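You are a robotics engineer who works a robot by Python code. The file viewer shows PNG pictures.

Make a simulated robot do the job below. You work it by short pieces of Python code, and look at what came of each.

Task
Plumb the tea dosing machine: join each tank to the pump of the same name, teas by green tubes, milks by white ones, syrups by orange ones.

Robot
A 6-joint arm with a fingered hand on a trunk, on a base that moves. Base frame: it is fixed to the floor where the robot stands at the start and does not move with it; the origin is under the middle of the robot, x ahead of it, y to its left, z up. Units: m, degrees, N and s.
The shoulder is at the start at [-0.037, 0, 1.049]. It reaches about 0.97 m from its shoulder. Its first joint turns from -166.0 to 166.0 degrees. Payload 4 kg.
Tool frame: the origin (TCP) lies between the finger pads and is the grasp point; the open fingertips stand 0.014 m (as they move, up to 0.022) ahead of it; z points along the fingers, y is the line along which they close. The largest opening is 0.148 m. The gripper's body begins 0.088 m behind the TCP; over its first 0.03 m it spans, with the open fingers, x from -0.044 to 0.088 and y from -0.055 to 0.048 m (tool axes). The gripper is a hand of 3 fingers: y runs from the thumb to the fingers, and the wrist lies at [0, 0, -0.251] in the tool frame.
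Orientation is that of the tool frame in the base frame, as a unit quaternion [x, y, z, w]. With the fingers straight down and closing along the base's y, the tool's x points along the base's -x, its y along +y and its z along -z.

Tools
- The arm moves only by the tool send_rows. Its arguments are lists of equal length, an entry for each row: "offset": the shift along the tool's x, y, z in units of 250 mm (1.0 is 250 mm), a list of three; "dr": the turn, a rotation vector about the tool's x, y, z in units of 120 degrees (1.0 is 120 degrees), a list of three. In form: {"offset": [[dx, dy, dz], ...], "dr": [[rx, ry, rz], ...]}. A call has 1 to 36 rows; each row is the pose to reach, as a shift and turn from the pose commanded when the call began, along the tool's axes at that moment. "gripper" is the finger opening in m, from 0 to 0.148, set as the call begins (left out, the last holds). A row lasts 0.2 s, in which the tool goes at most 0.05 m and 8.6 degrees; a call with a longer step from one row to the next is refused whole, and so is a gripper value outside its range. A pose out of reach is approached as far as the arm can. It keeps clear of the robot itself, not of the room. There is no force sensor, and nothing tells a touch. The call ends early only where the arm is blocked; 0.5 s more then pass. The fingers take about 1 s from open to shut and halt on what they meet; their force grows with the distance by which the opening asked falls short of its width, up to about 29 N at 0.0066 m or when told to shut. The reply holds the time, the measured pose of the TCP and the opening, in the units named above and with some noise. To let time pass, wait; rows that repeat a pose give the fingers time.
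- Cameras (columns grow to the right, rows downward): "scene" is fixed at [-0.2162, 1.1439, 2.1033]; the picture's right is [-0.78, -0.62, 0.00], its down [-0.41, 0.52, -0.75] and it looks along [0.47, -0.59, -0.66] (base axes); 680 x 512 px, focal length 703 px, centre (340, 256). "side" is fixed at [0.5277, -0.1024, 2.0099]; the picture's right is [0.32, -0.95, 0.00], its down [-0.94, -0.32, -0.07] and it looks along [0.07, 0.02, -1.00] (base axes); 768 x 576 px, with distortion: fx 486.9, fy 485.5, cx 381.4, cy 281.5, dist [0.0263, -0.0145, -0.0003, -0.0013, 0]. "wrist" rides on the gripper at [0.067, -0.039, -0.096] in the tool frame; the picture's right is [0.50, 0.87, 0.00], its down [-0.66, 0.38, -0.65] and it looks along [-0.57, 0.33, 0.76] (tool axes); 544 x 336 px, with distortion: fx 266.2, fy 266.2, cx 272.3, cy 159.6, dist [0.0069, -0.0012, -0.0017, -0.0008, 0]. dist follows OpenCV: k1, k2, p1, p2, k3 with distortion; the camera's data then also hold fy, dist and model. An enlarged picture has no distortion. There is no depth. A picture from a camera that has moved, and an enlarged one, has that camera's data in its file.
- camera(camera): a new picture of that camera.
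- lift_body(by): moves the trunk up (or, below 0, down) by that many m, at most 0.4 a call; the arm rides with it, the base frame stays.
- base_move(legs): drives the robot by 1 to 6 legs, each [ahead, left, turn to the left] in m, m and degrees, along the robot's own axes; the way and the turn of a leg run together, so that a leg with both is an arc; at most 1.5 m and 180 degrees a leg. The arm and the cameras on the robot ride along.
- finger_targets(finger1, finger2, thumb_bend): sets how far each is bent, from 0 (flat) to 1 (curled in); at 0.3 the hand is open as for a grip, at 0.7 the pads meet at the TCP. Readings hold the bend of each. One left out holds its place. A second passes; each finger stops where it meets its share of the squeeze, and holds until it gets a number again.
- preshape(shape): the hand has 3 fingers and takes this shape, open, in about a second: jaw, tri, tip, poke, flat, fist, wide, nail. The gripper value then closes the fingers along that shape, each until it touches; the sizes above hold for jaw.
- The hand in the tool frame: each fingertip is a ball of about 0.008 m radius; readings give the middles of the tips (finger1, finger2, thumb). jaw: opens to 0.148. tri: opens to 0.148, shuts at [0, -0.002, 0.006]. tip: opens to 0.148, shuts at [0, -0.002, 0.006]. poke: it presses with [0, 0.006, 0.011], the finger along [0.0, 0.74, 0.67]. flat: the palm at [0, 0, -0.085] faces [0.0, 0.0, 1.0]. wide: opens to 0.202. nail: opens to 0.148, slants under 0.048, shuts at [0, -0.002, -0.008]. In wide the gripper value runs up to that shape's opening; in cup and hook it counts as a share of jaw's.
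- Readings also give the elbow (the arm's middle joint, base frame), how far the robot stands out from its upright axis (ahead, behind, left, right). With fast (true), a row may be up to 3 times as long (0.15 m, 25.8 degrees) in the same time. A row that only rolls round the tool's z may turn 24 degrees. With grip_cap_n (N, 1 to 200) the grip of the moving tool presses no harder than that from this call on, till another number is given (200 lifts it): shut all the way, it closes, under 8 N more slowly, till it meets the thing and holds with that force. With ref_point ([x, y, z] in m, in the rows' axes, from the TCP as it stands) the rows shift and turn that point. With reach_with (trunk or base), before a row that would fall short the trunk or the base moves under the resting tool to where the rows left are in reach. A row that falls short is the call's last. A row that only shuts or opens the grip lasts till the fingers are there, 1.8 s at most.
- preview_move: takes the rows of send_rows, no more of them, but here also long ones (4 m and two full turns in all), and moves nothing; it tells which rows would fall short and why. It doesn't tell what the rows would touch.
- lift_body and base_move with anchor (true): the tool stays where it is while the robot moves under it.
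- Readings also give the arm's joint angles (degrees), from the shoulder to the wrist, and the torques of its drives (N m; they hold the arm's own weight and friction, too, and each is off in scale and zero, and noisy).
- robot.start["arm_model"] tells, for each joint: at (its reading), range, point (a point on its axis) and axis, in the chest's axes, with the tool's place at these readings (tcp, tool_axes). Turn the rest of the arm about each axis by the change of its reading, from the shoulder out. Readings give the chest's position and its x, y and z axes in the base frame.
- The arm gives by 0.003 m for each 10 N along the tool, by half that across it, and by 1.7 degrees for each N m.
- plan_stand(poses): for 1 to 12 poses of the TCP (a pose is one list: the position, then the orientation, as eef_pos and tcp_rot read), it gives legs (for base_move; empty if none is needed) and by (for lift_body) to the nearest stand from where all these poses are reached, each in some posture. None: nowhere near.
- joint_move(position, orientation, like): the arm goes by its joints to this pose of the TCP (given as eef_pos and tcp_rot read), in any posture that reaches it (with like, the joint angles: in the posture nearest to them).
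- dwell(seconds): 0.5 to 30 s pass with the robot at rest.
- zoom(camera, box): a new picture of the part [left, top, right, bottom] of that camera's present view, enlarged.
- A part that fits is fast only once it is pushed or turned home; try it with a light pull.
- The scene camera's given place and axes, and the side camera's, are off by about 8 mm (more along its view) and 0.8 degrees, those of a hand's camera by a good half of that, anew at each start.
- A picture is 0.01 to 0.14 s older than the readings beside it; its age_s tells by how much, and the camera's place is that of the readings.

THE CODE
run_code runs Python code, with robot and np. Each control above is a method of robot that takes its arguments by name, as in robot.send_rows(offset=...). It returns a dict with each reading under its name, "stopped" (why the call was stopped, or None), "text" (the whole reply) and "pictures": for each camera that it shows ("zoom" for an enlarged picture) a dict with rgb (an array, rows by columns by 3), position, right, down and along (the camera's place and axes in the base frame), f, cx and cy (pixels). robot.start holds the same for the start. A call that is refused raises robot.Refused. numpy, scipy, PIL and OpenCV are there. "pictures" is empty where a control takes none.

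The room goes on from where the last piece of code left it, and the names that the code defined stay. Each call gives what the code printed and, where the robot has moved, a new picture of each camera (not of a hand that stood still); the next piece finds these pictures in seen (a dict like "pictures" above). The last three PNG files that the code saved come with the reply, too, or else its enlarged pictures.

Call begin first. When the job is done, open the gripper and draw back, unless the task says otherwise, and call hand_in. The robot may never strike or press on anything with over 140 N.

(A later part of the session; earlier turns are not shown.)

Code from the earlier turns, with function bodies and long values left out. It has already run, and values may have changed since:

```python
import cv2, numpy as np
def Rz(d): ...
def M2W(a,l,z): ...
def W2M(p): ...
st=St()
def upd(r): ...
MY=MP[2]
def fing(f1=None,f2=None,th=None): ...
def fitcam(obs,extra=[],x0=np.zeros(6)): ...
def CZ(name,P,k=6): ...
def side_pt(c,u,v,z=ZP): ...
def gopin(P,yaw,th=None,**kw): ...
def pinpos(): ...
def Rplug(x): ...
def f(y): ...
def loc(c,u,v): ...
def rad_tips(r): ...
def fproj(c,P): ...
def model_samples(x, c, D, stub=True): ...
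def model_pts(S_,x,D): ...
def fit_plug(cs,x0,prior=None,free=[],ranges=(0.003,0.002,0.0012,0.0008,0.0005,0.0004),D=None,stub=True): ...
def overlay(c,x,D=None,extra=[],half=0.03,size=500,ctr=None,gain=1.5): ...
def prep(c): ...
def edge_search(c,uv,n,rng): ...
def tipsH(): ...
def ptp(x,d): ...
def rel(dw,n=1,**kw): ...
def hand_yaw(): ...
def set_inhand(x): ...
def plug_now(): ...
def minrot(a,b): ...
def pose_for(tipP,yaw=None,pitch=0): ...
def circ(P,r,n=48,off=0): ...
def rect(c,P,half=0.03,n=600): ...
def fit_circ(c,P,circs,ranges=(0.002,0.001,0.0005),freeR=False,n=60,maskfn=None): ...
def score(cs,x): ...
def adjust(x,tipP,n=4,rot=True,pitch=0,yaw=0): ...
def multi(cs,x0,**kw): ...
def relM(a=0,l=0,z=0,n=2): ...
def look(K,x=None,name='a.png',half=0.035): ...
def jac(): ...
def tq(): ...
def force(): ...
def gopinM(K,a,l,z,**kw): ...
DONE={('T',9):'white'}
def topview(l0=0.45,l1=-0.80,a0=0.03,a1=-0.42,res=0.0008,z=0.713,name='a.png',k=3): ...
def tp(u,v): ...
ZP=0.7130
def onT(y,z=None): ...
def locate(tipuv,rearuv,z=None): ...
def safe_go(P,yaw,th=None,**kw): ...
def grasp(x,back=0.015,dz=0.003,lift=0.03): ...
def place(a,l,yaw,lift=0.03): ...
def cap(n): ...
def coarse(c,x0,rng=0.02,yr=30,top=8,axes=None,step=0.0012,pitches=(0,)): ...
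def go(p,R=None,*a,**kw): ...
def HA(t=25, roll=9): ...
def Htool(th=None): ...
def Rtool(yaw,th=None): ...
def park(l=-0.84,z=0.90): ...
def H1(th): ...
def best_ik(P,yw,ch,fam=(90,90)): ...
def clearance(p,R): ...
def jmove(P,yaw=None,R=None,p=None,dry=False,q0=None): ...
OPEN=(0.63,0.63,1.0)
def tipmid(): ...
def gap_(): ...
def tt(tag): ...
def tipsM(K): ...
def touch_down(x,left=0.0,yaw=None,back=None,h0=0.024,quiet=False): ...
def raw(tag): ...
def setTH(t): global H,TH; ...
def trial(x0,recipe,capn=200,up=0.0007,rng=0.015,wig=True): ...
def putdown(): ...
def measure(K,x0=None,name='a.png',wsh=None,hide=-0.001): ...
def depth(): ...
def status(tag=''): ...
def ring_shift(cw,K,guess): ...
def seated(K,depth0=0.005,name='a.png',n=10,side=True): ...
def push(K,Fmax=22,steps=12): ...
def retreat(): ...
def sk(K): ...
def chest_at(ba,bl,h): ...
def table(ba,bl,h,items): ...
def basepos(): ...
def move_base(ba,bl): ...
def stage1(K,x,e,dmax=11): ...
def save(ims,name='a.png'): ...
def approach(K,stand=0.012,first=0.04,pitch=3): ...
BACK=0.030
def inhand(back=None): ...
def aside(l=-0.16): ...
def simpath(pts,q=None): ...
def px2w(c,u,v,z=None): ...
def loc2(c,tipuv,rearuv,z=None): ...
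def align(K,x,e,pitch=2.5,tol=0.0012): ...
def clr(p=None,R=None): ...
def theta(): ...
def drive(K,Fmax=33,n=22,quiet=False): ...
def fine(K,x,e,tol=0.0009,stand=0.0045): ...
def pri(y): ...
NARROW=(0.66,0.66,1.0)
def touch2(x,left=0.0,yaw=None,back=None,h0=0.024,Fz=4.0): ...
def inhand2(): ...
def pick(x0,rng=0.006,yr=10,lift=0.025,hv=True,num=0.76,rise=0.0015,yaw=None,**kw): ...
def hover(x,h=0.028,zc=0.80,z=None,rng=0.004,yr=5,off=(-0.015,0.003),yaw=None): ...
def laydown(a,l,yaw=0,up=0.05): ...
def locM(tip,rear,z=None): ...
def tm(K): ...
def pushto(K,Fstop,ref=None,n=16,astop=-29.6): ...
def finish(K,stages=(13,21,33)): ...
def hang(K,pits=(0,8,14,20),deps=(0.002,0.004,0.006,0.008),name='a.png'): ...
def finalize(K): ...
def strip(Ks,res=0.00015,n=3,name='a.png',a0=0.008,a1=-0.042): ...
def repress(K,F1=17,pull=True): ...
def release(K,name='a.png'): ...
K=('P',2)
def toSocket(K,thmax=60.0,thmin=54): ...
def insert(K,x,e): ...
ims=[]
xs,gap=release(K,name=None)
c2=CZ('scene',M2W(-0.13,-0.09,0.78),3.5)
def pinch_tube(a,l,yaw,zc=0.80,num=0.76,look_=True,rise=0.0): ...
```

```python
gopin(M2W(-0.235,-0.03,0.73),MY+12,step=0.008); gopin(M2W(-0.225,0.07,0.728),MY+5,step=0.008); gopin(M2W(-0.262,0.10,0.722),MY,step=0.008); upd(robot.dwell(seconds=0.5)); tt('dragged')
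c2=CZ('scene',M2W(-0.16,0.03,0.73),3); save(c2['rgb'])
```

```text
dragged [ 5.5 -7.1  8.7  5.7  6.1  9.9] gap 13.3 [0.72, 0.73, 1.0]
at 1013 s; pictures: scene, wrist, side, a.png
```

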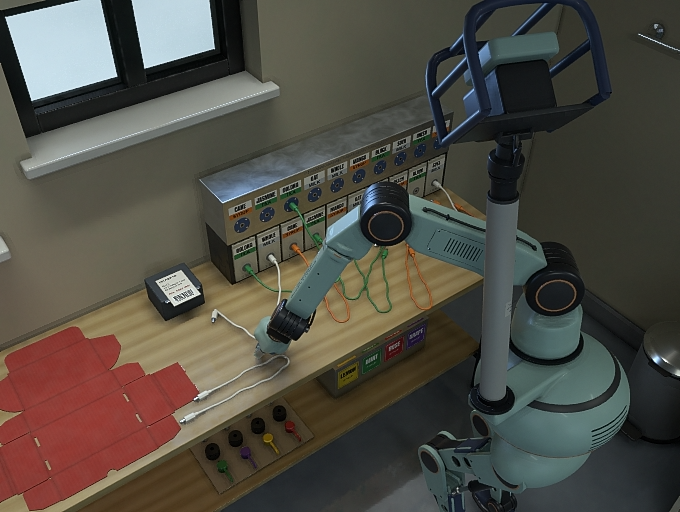

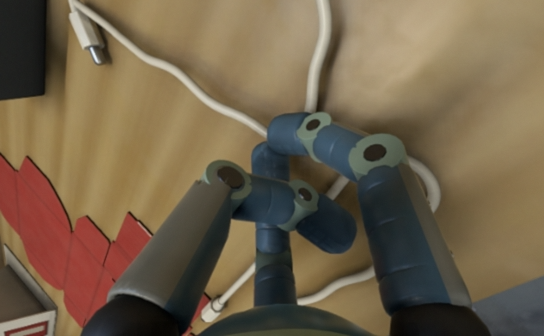

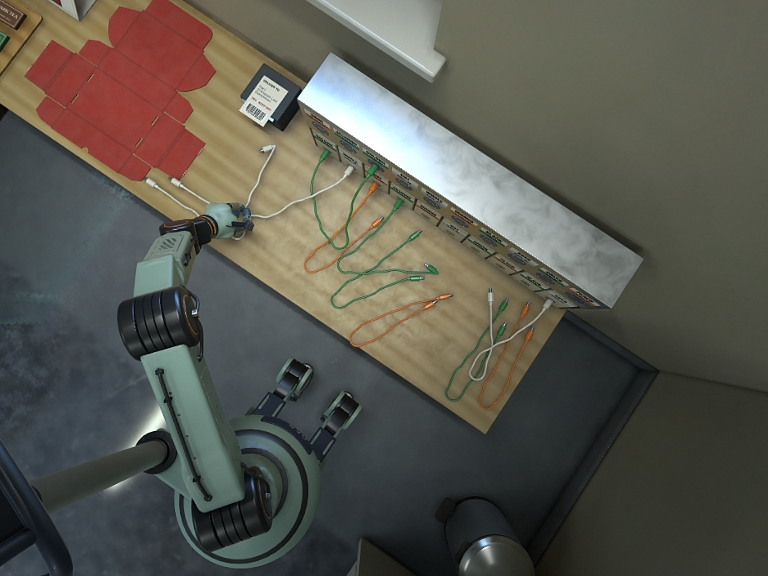

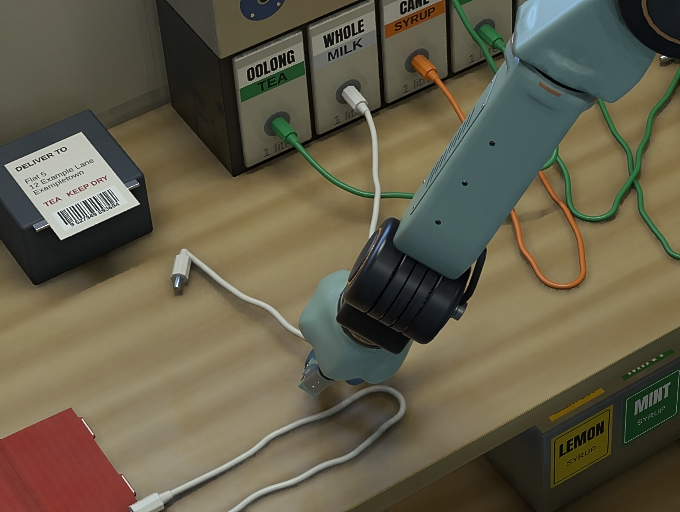

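```python
gopin(M2W(-0.255,0.095,0.775),MY-3,step=0.008); gopin(M2W(-0.228,0.095,0.775),MY-3,step=0.008); upd(robot.dwell(seconds=1.0))
c1=CZ('scene',M2W(-0.10,0.10,0.73),4)
gopin(M2W(-0.228,0.095,0.735),MY-3,step=0.006); gopin(M2W(-0.245,0.095,0.722),MY-3,step=0.006); gopin(M2W(-0.268,0.095,0.715),MY-3,step=0.006); upd(robot.dwell(seconds=0.5))
c2=CZ('scene',M2W(-0.10,0.10,0.73),4); save([c1['rgb'],c2['rgb']]); tt('')
```

```text
[ 5.5 -7.1  8.7  4.4  5.  10. ] gap 12.2 [0.72, 0.73, 1.0]
at 1023 s; pictures: scene, wrist, side, a.png
```

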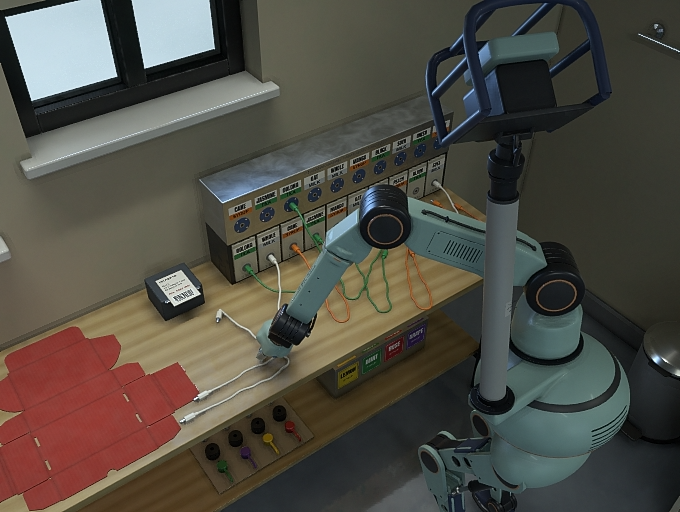

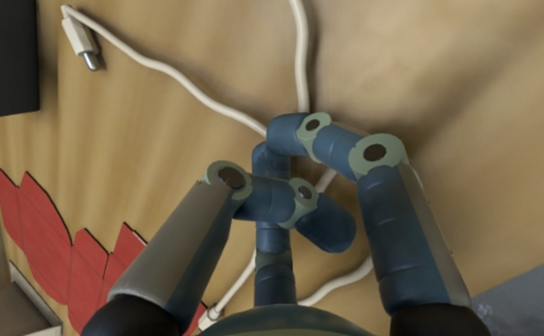

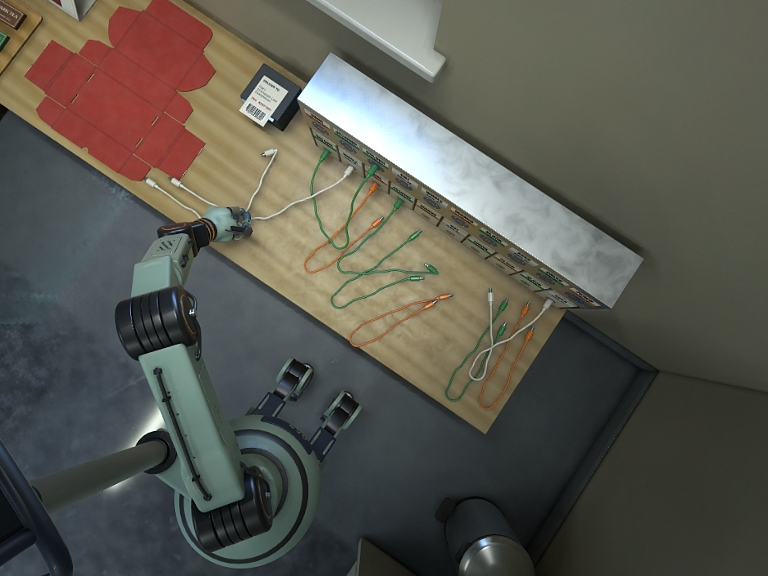

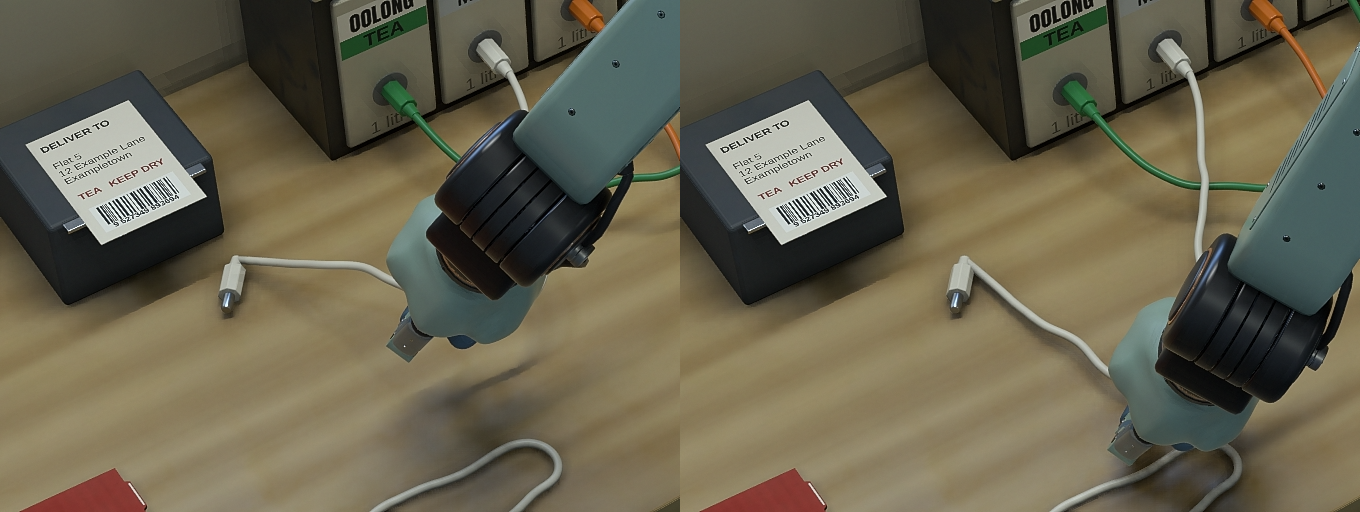

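```python
gopin(M2W(-0.25,0.09,0.84),MY-3,step=0.01); gopin(M2W(-0.19,0.09,0.875),MY-3,step=0.01); upd(robot.dwell(seconds=1.5)); tt('')
c1=CZ('scene',M2W(-0.10,0.10,0.78),4); c2=CZ('side',M2W(-0.08,0.10,0.76),5); save([c1['rgb'],c2['rgb']])
```

```text
[ 5.6 -5.1  9.   4.6  3.7 10.6] gap 9.0 [0.73, 0.74, 1.0]
at 1030 s; pictures: scene, wrist, side, a.png
```

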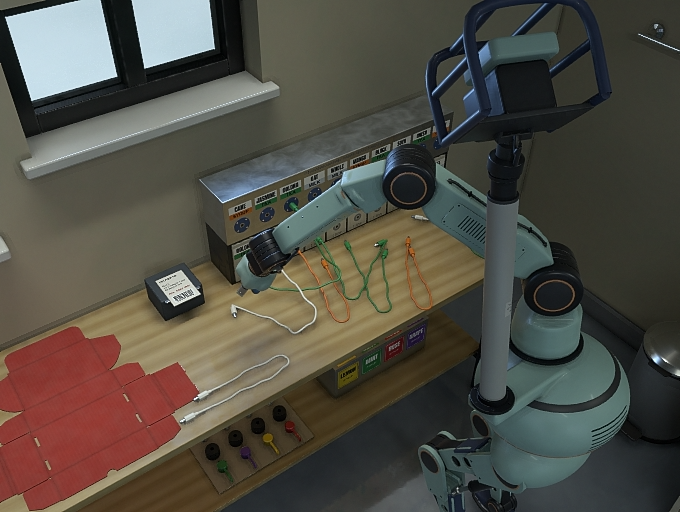

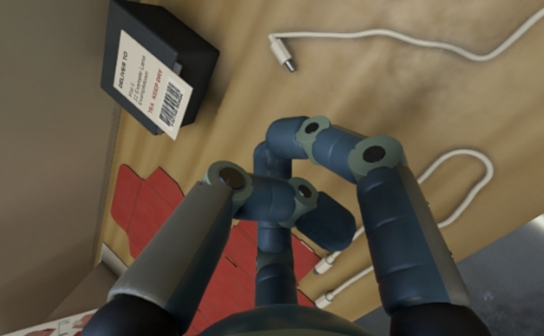

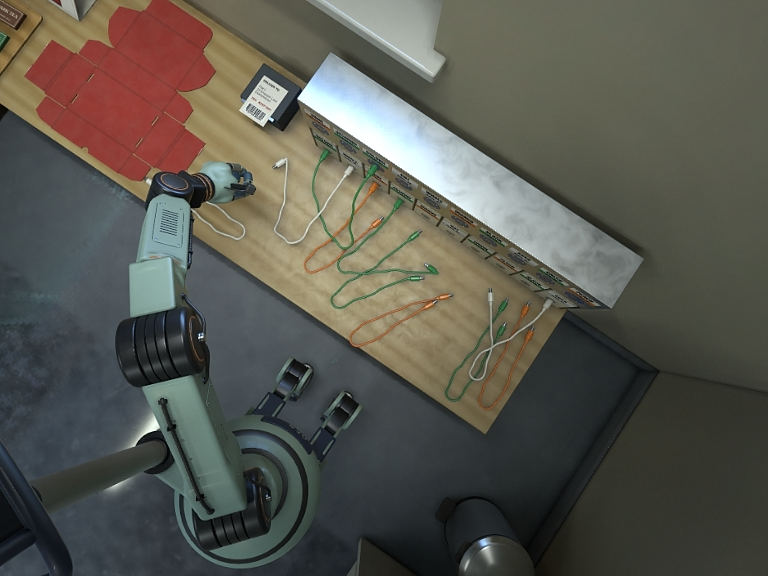

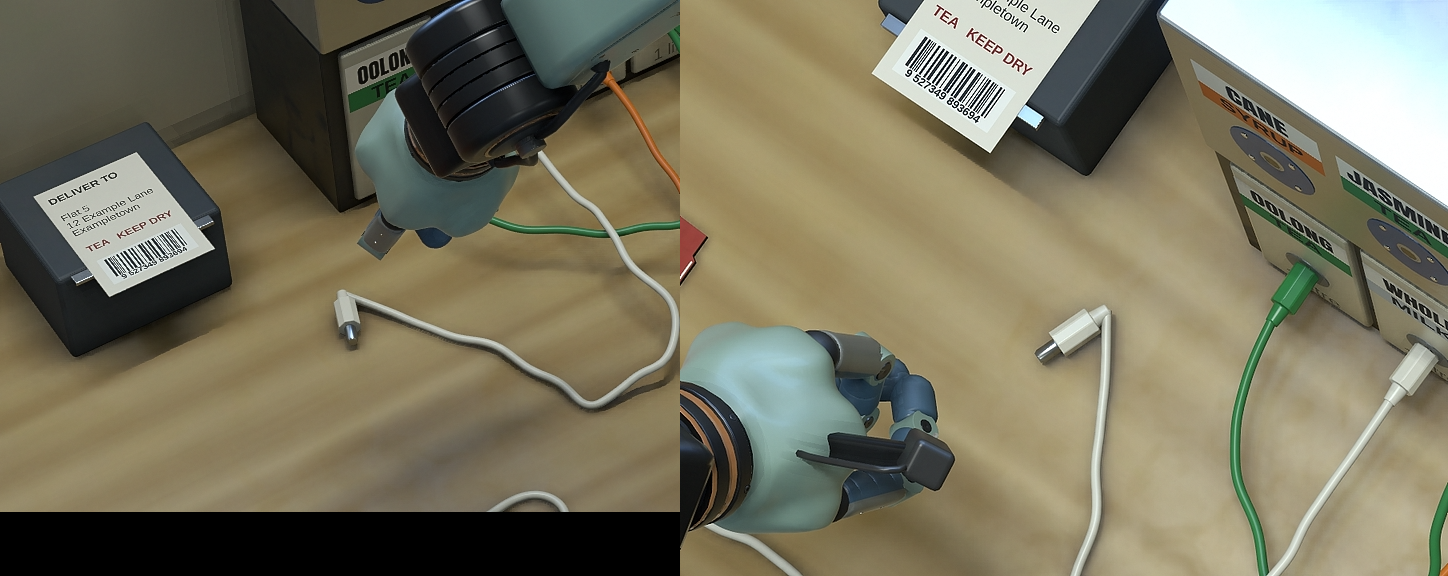

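```python
J=W2M(px2w(c2,1108-680,311)); T_=W2M(px2w(c2,1038-680,358)); print(J,T_,np.degrees(np.arctan2(T_[1]-J[1],T_[0]-J[0])))
def u_(d): return np.array([np.cos(np.radians(d)),np.sin(np.radians(d))])
def sweep(J,ph0,ph1,yaw=0,start=None,r=0.036):
    sg=np.sign(ph0-ph1); fing(0.70,0.70,1.0); m=tipsH()[:2].mean(0)/1000; print('tips',m*1000,gap_())
    def pos(ph):
        n=u_(ph+sg*90); w=0.012+0.007*abs(n@u_(yaw+90)); return J[:2]+r*u_(ph)+w*n
    def at(q,z): return M2W(q[0],q[1],z)-Rz(MY+yaw)@m
    s=start if start is not None else pos(ph0+sg*12)
    gopin(at(s,0.78),MY+yaw); gopin(at(s,0.7165),MY+yaw,step=0.012)
    for ph in np.linspace(ph0,ph1,int(abs(ph0-ph1)/20)+2): gopin(at(pos(ph),0.7165),MY+yaw,step=0.008)
    q=pos(ph1)+0.006*u_(ph1+sg*90); gopin(at(q,0.7165),MY+yaw,step=0.008); rel([0,0,0.06],4)
sweep(J,158,20,start=J[:2]+0.066*u_(183))
relM(-60,30,50,n=4); c2=CZ('side',M2W(-0.09,0.06,0.72),4); save(c2['rgb'])
```

```text
[-0.0712  0.0888  0.713 ] [-0.1143  0.1054  0.713 ] 158.93360665009115
tips [3.8  0.25 2.3 ] 14.5
[[-39.438  85.691  19.593 143.523 -45.805  58.475   0.   ]
 [-39.488  86.471  17.978 143.977 -46.505  57.832   0.   ]
 [-39.538  87.568  15.7   144.598 -47.489  56.933   0.   ]
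 [-39.585  89.337  12.039 145.542 -49.032  55.52    0.   ]
 [-39.625  89.302  12.15  145.479 -48.904  55.615   0.001]
 [-39.666  89.546  11.682 145.566 -49.023  55.482   0.001]
 [-39.707  89.316  12.2   145.397 -48.722  55.738   0.001]
 [-39.747  89.385  12.096 145.391 -48.686  55.747   0.002]]
Traceback (most recent call last):
  File "code141", line 12, in <module>
    sweep(J,158,20,start=J[:2]+0.066*u_(183))
    ~~~~~^^^^^^^^^^^^^^^^^^^^^^^^^^^^^^^^^^^^
  File "code141", line 11, in sweep
    q=pos(ph1)+0.006*u_(ph1+sg*90); gopin(at(q,0.7165),MY+yaw,step=0.008); rel([0,0,0.06],4)
                                    ~~~~~^^^^^^^^^^^^^^^^^^^^^^^^^^^^^^^^
  File "code16", line 8, in gopin
    R=Rtool(yaw,TH if th is None else th); return go(np.array(P)-R@PIN,R,**kw)
                                                  ~~^^^^^^^^^^^^^^^^^^^^^^^^^^
  File "code49", line 12, in go
    if cp[:,6].max()>1e-3 or (cp[:,:6]<JRG[:,0]+2).any() or (cp[:,:6]>JRG[:,1]-2).any() or np.abs(cp[:,4]).min()<7: print(cp.round(3)); raise RuntimeError('bad path')
                                                                                                                                        ^^^^^^^^^^^^^^^^^^^^^^^^^^^^^^
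RuntimeError: bad path
at 1042 s; pictures: scene, wrist, side
```

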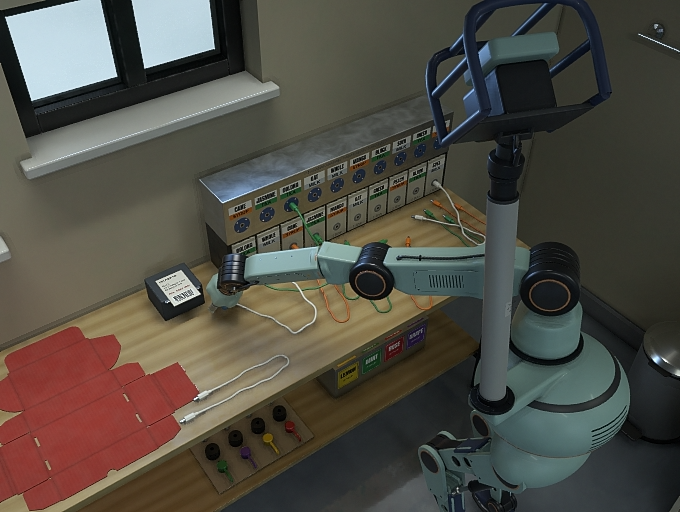

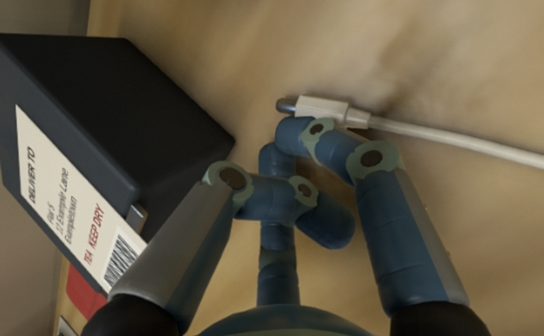

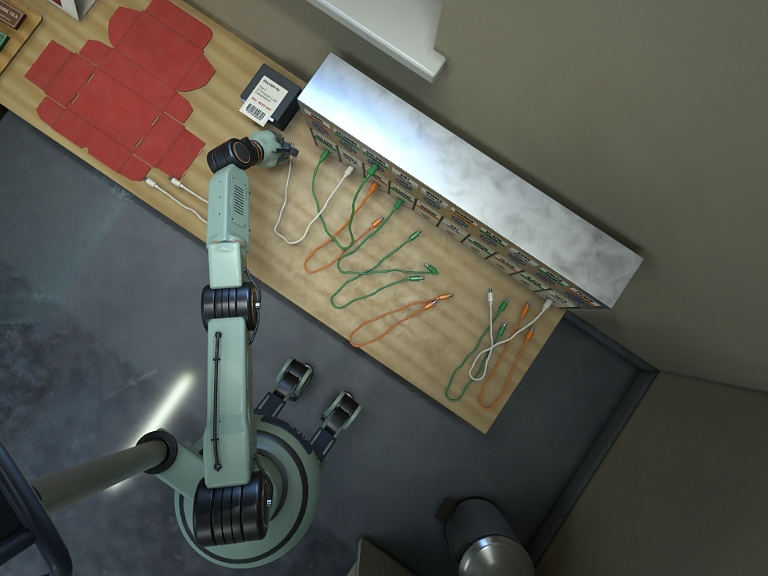

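```python
relM(-8,0,25,n=3); gopin(M2W(-0.16,0.04,0.88),MY); gopin(M2W(-0.22,-0.33,0.96),MY-40)
topview(0.35,-0.35,0.03,-0.40,res=0.0006)
```

```text
at 1048 s; pictures: scene, wrist, side, a.png
```

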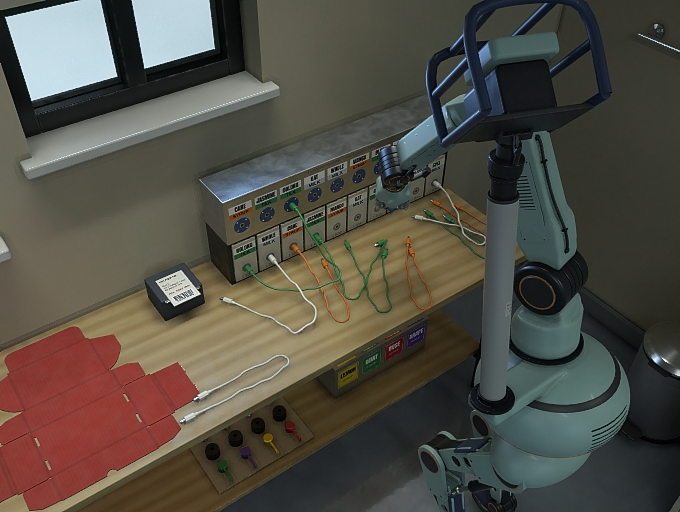

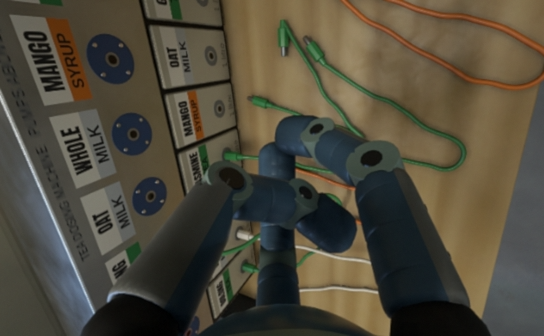

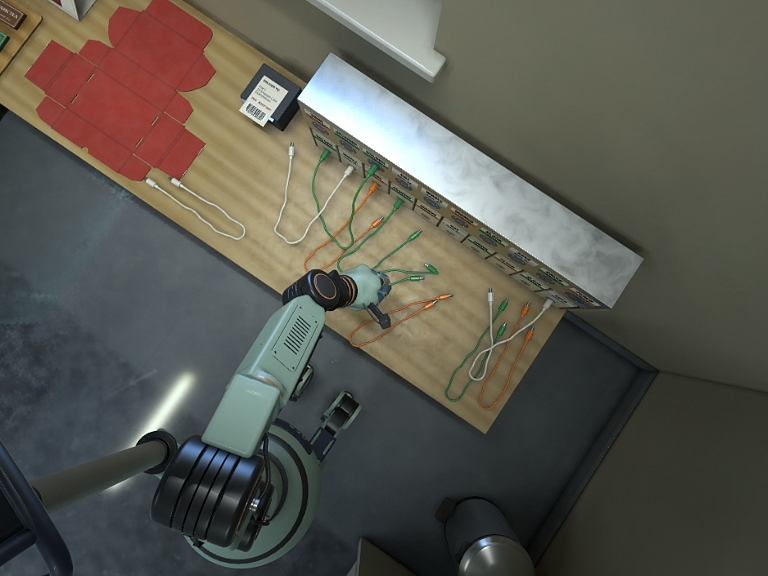

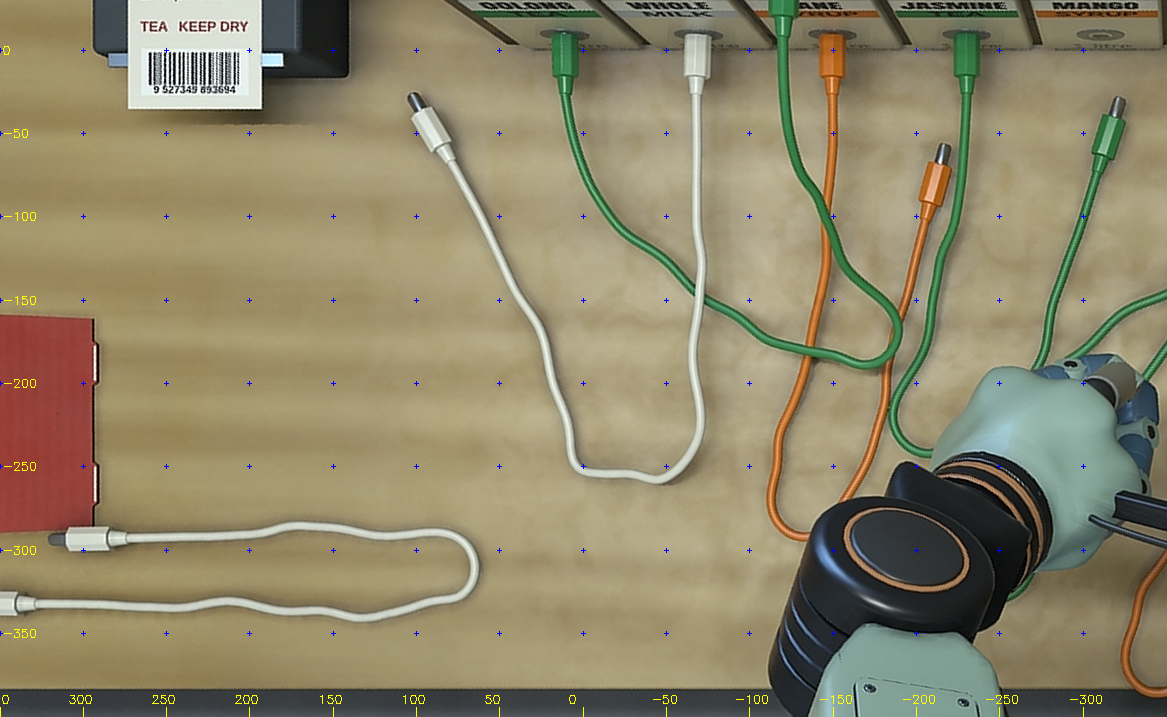

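```python
x=locate((412,93),(451,160)); G=W2M(ptp(x,[-0.03,0,0]))
for bl,h in ((-0.34,1.03),(-0.34,1.09),(-0.28,1.09),(-0.28,1.15)):
    table(-0.69,bl,h,[('W2',(G[0],G[1],0.715),yw) for yw in (30,20)]+[('park',(-0.15,0.15,0.715),10),('O1',(-0.10,-0.205,0.715),-13),sk(('P',0))])
```

```text
side [-0.0377  0.0965  0.713 ] [29.8 -0.7  2.9] [(67, 0.66, 0.67)]
-- base -0.69 -0.34 1.03
W2 [array([-33.,  60.,  61., 160., -18.,  17.])]
W2 [array([-35.,  60.,  59., 144., -22.,  42.])]
park [array([-46.,  60.,  64., 125., -31.,  77.])]
O1 [array([-18.,  43.,  98.,  89., -19., 116.])]
('P', 0) [array([-32.,  44.,  58., 147., -43.,  50.])]
-- base -0.69 -0.34 1.09
W2 [array([-33.,  68.,  59., 158., -14.,  20.])]
W2 [array([-34.,  68.,  57., 140., -19.,  48.])]
park [array([-46.,  68.,  61., 122., -28.,  83.])]
O1 [array([-18.,  52.,  96.,  73., -19., 134.])]
('P', 0) [array([-32.,  49.,  63., 144., -37.,  55.])]
-- base -0.69 -0.28 1.09
W2 []
W2 [array([-30.,  63.,  69., 129., -12.,  56.])]
park [array([-42.,  62.,  75., 106., -22.,  96.])]
O1 [array([-12.,  51., 100.,  57., -17., 144.])]
('P', 0) [array([-27.,  44.,  73., 143., -30.,  54.])]
-- base -0.69 -0.28 1.15
W2 []
W2 [array([-30.,  72.,  67., 111.,  -9.,  76.])]
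park [array([-42.,  71.,  72.,  98., -21., 107.])]
O1 [array([-12.,  61.,  97.,  44., -21., 158.])]
('P', 0) [array([-27.,  50.,  77., 135., -24.,  64.])]
at 1048 s; pictures: 1870_zoom.png
```

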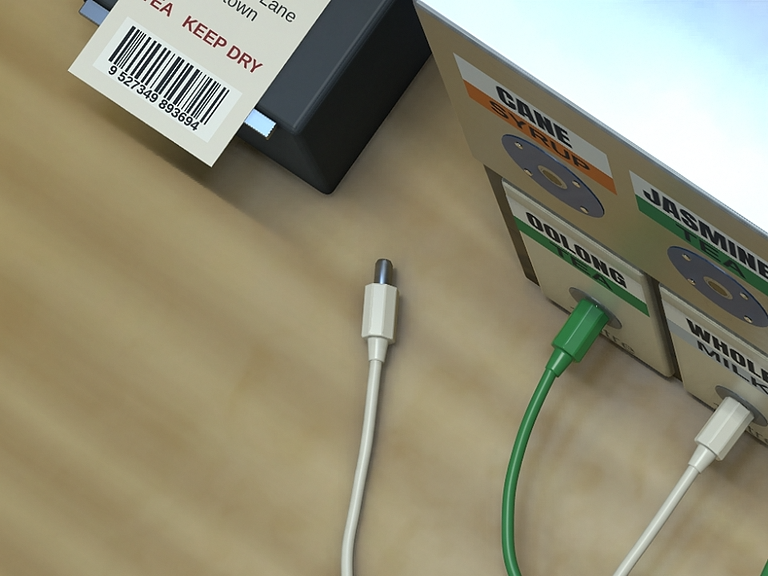

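```python
gopin(M2W(-0.20,-0.05,0.93),MY); gopin(M2W(-0.12,0.075,0.84),MY+15)
x=pick(x,yaw=MY+21,lift=0.02)
if st.ok:
    im=st.ims; gopin(M2W(-0.125,0.16,0.735),MY+12,step=0.01); laydown(-0.13,0.165,10,up=0.08)
    gopin(M2W(-0.20,0.0,0.92),MY); gopin(M2W(-0.22,-0.33,0.96),MY-40)
    topview(0.35,-0.35,0.03,-0.40,res=0.0006,name='b.png')
```

```text
wrist [-0.0388  0.0978  0.7131] [31.8 -0.5 -4.7] [(65, 0.82, 0.65)] d [-0.2  1.6  0. ] q [-34.4  63.2  63.  139.3 -17.2  47.1]
  down 5 [-0.7 -0.2 -0.1] [ -0.6 -13.6   1.4   1.5  13.2   1.6] [ 0.3  0.6 -4.2] from [  1.  -14.1  -0.3   1.   12.7   1.5]
shut [ 6.  -8.2  6.6 -0.6  8.8  4.9] gap 18.3 [0.71, 0.7, 1.0]
lifted [ 5.1 -8.5  5.8 -0.6  8.8  4.9] gap 18.2 [0.71, 0.7, 1.0]
in hand: yaw 15.2 pitch -0.5 roll 20.0 tips in plug [-32.5   0.5  -0.4] gap 18.2 [(61, 0.97, 0.72)]
at 1081 s; pictures: scene, wrist, side, a.png, b.png
```

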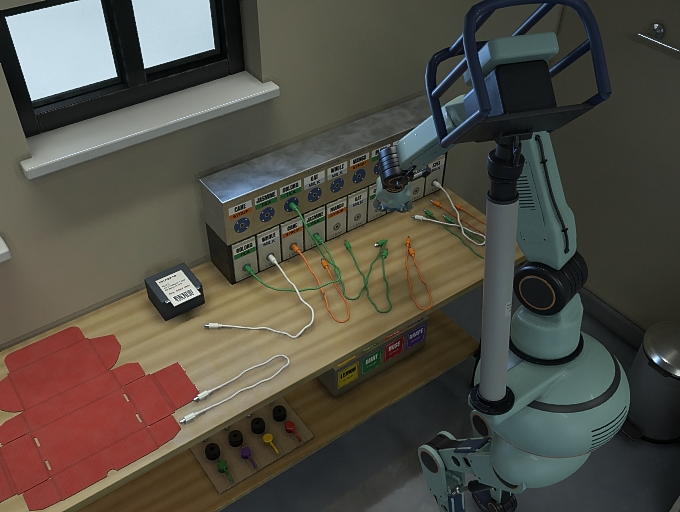

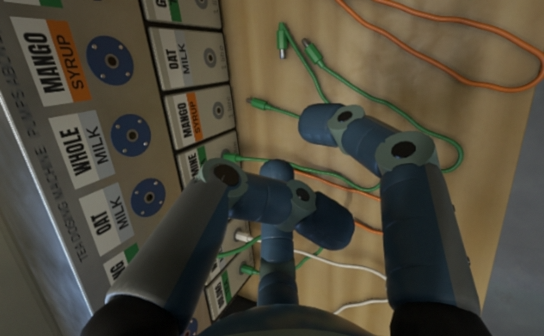

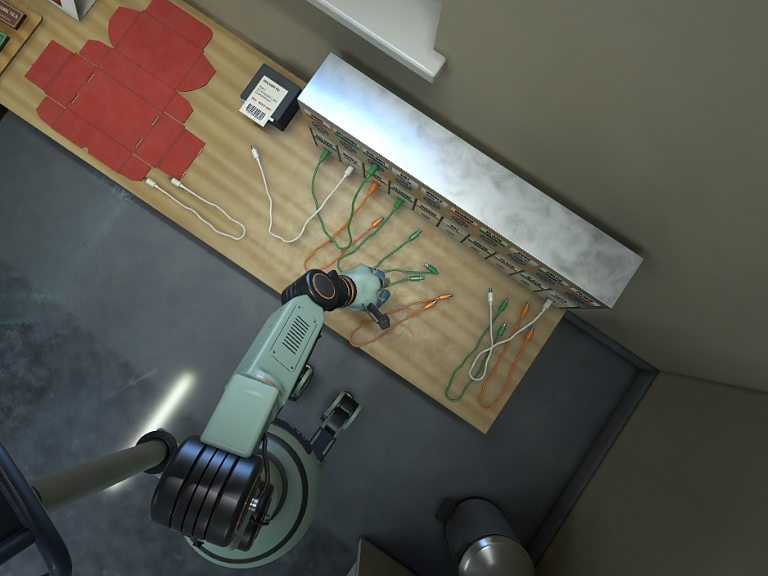

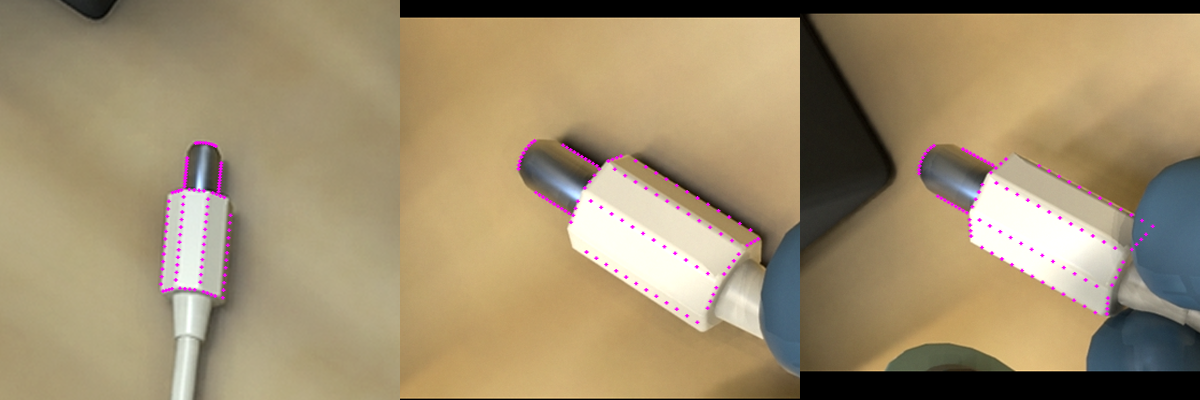

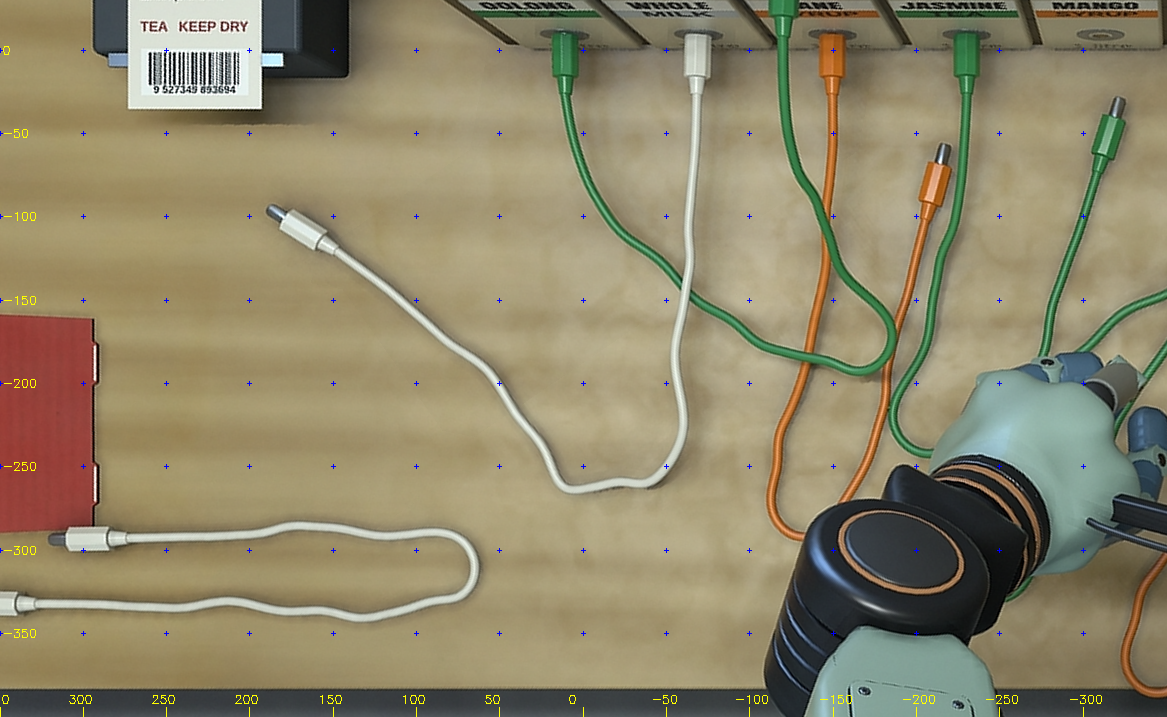

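```python
x=locate((945,144),(929,217))
gopin(M2W(-0.115,-0.275,0.87),MY-13); gopin(M2W(-0.11,-0.275,0.775),MY-13,step=0.015); fing(*OPEN); gopin(M2W(-0.108,-0.20,0.765),MY-13,step=0.008)
x=hover(x,h=0.03,rng=0.008,yr=10,off=(-0.010,0.008))
c1=CZ('scene',M2W(-0.12,-0.18,0.76),5); save(st.ims+[c1['rgb']])
```

```text
side [-0.0691 -0.2137  0.713 ] [-15.4  -1.   -0.8] [(71, 1.0, 0.8)]
wrist [-0.0698 -0.2137  0.7131] [-15.6  -0.7   5.8] [(67, 0.72, 0.63)] d [-0.7 -0.2  0.2] q [-19.5  48.7  96.7  81.9 -20.9 126.6]
at 1090 s; pictures: scene, wrist, side, a.png
```

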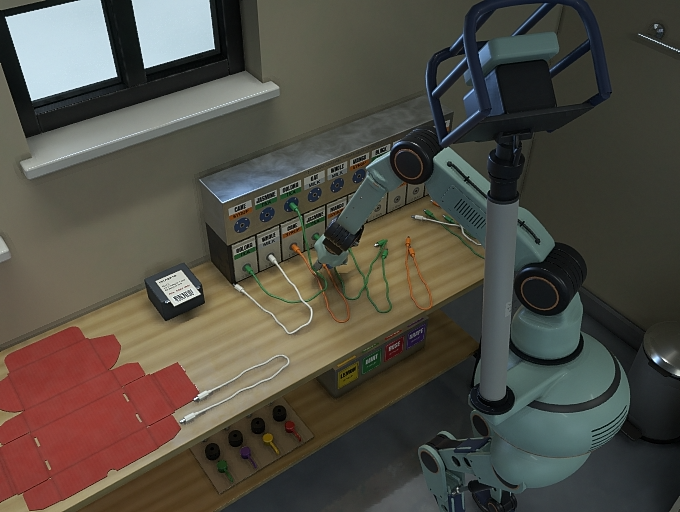

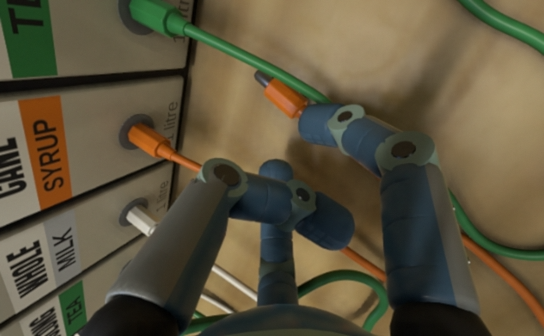

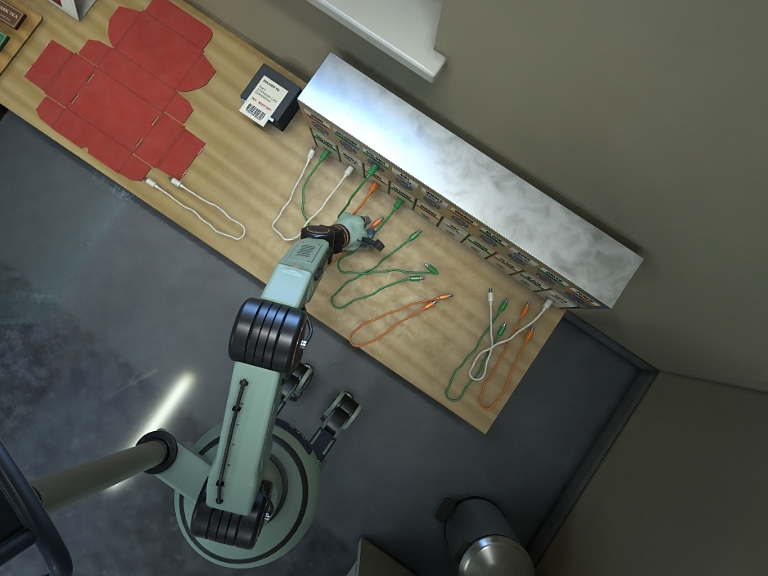

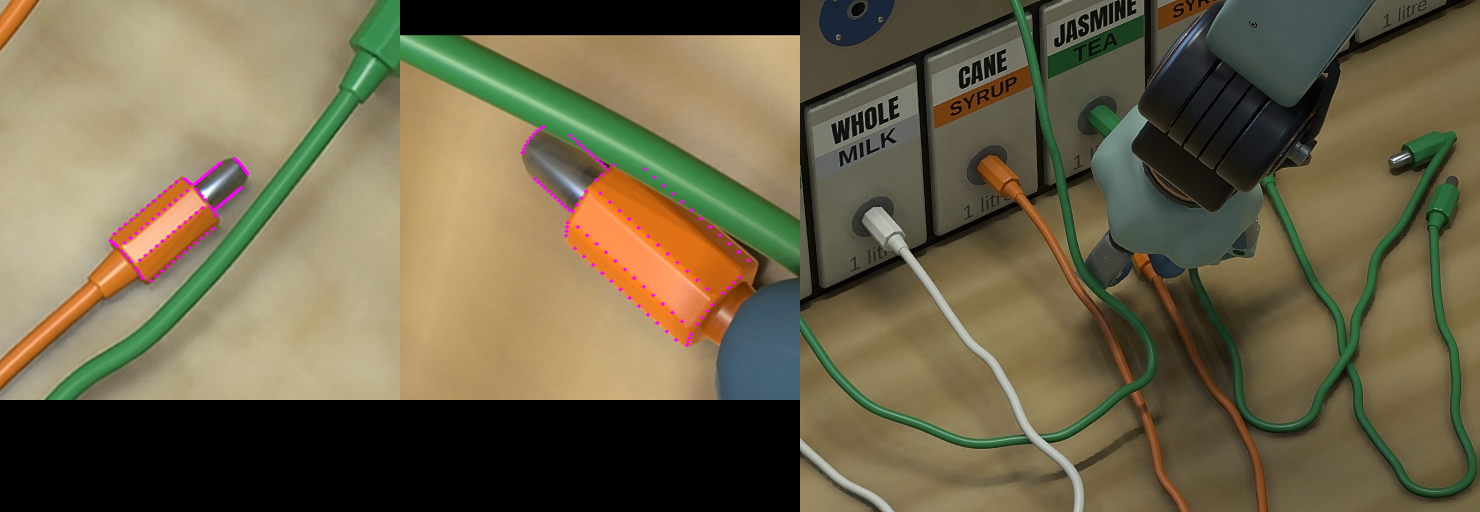

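```python
def touch2(x,left=0.0,yaw=None,back=None,h0=0.024,Fz=4.0,side=0.0):
    yaw=x[3] if yaw is None else yaw
    G=ptp(x,[-(BACK if back is None else back),0,0])+Rz(yaw)@[0,left,0]; G[2]=ZP if abs(G[2]-ZP)<0.0015 else G[2]; S_=Rz(yaw)@[0,side,0]
    gopin(G+S_+[0,0,h0],yaw,step=0.01); fing(*NARROW); m=tipsH()[:2].mean(0); G=G-Rz(yaw)@[0,m[1]/1000,0]
    if side: gopin(G+S_+[0,0,0.0135],yaw,step=0.006); gopin(G-0.2*S_+[0,0,0.013],yaw,step=0.004)
    gopin(G+[0,0,0.013],yaw,step=0.006); upd(robot.dwell(seconds=0.5)); e=pinpos()-G; st.t0=tq(); t0=tipsH()[:2]
    rel([-e[0]*.7,-e[1]*.7,0.004-0.013-0.7*(e[2]-0.013)],3)
    for i in range(9):
        rel([0,0,-0.001],1); t=tipsH()[:2]; F=force(); d=(Rz(yaw).T@(pinpos()-G)*1000).round(1)
        if ((t-t0)[:,2].max()>2.2 and i>=1) or F[2]<-Fz: break
    print('  down',i,d,t.ravel(),F,'from',t0.ravel())
    st.ok=d[2]+t[:,2].mean()<4.2
    return G
x=pick(x,hv=False,side=0.009,lift=0.025)
```

```text
down 6 [0.8 1.1 0. ] [  2.1 -12.2   1.4   1.1  13.2   1. ] [-1.6 -0.4 -4.9] from [  0.9 -13.7   1.9   1.1  13.2   1. ]
shut [ 6.7 -5.   8.9  4.6 11.   4.4] gap 16.8 [0.73, 0.7, 1.0]
lifted [ 6.7 -5.   8.9  4.6 11.   4.4] gap 16.8 [0.73, 0.7, 1.0]
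in hand: yaw 10.8 pitch 2.5 roll -38.8 tips in plug [-28.3   2.6   0.4] gap 16.8 [(67, 0.94, 0.78)]
at 1104 s; pictures: scene, wrist, side, a.png
```

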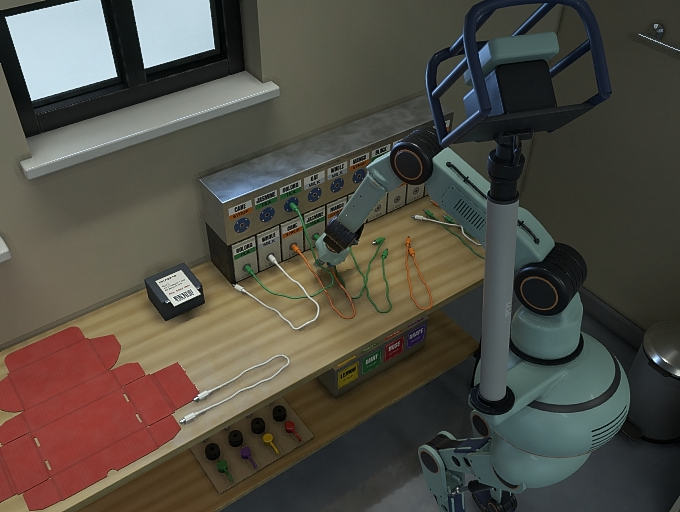

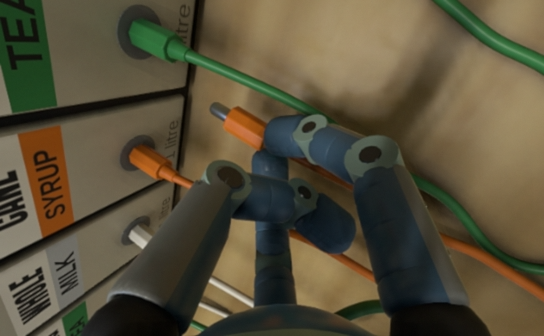

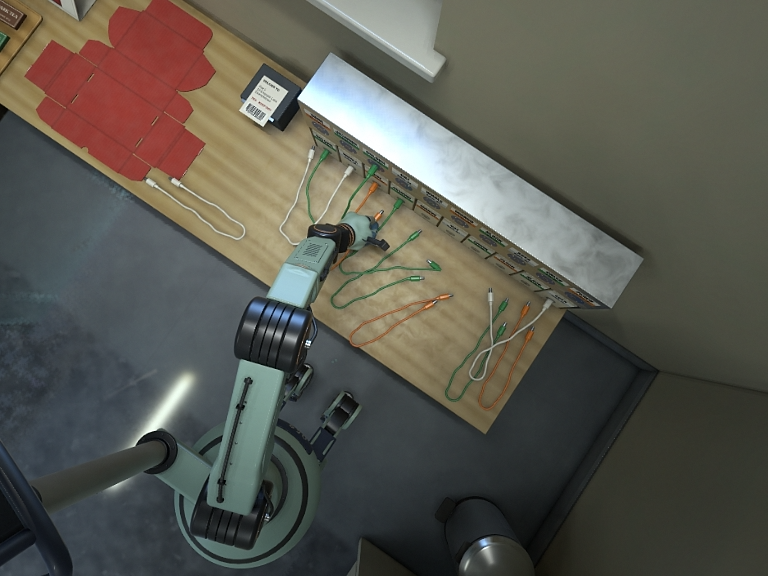

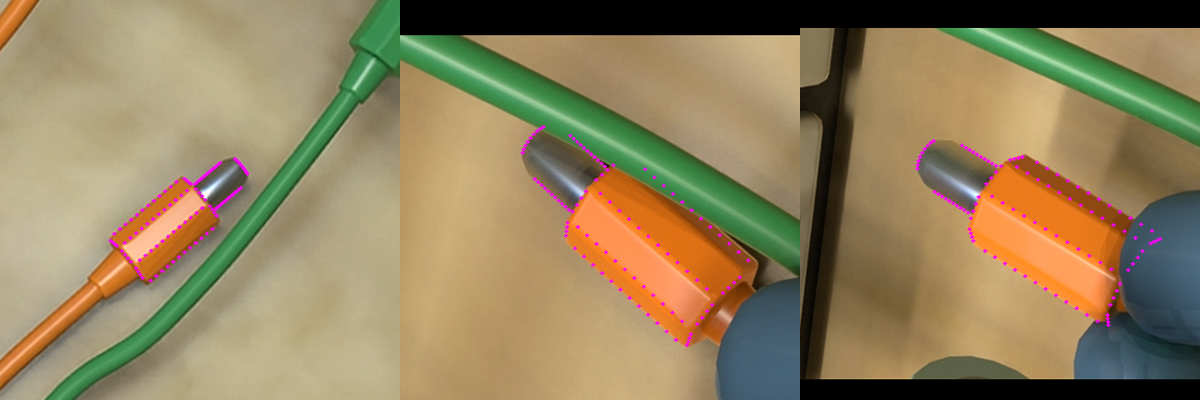

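```python
def regrip(a,l,yaw,rise=0.0015):
    gopin(M2W(a,l,0.728),MY+yaw,step=0.008); x0=putdown(); x0[4:]=0
    x=hover(x0,rng=0.008,yr=20,off=(-0.010,0)); save(st.ims)
    if st.ok: x=pick(x,lift=0.025,rng=0.003,yr=5,rise=rise)
    return x
x=regrip(-0.102,-0.195,-16)
```

```text
wrist [-0.0611 -0.2039  0.713 ] [-13.3  -0.7  -3.7] [(67, 0.82, 0.72)] d [ 8.8 -2.9  0. ] q [-17.5  47.8  99.9  62.  -16.5 136.7]
wrist [-0.0602 -0.2026  0.7132] [-13.5   0.   -3.8] [(67, 0.82, 0.68)] d [0.6 1.5 0.3] q [-18.9  49.1  95.6  82.1 -19.5 124.1]
  down 4 [ 0.2 -1.   1.7] [ -0.2 -13.4   0.5   1.4  13.1   1. ] [ 0.2 -1.2 -4.3] from [  0.2 -13.5   1.1   0.1  14.3   0.6]
shut [  5.2 -11.7   5.9   6.1   6.2   9.1] gap 18.2 [0.7, 0.73, 1.0]
lifted [  5.2 -11.7   5.9   6.1   6.2   9.1] gap 18.2 [0.7, 0.73, 1.0]
in hand: yaw -7.3 pitch 4.2 roll -0.3 tips in plug [-31.5  -0.5   4. ] gap 18.2 [(73, 1.0, 0.83)]
at 1125 s; pictures: scene, wrist, side, a.png
```

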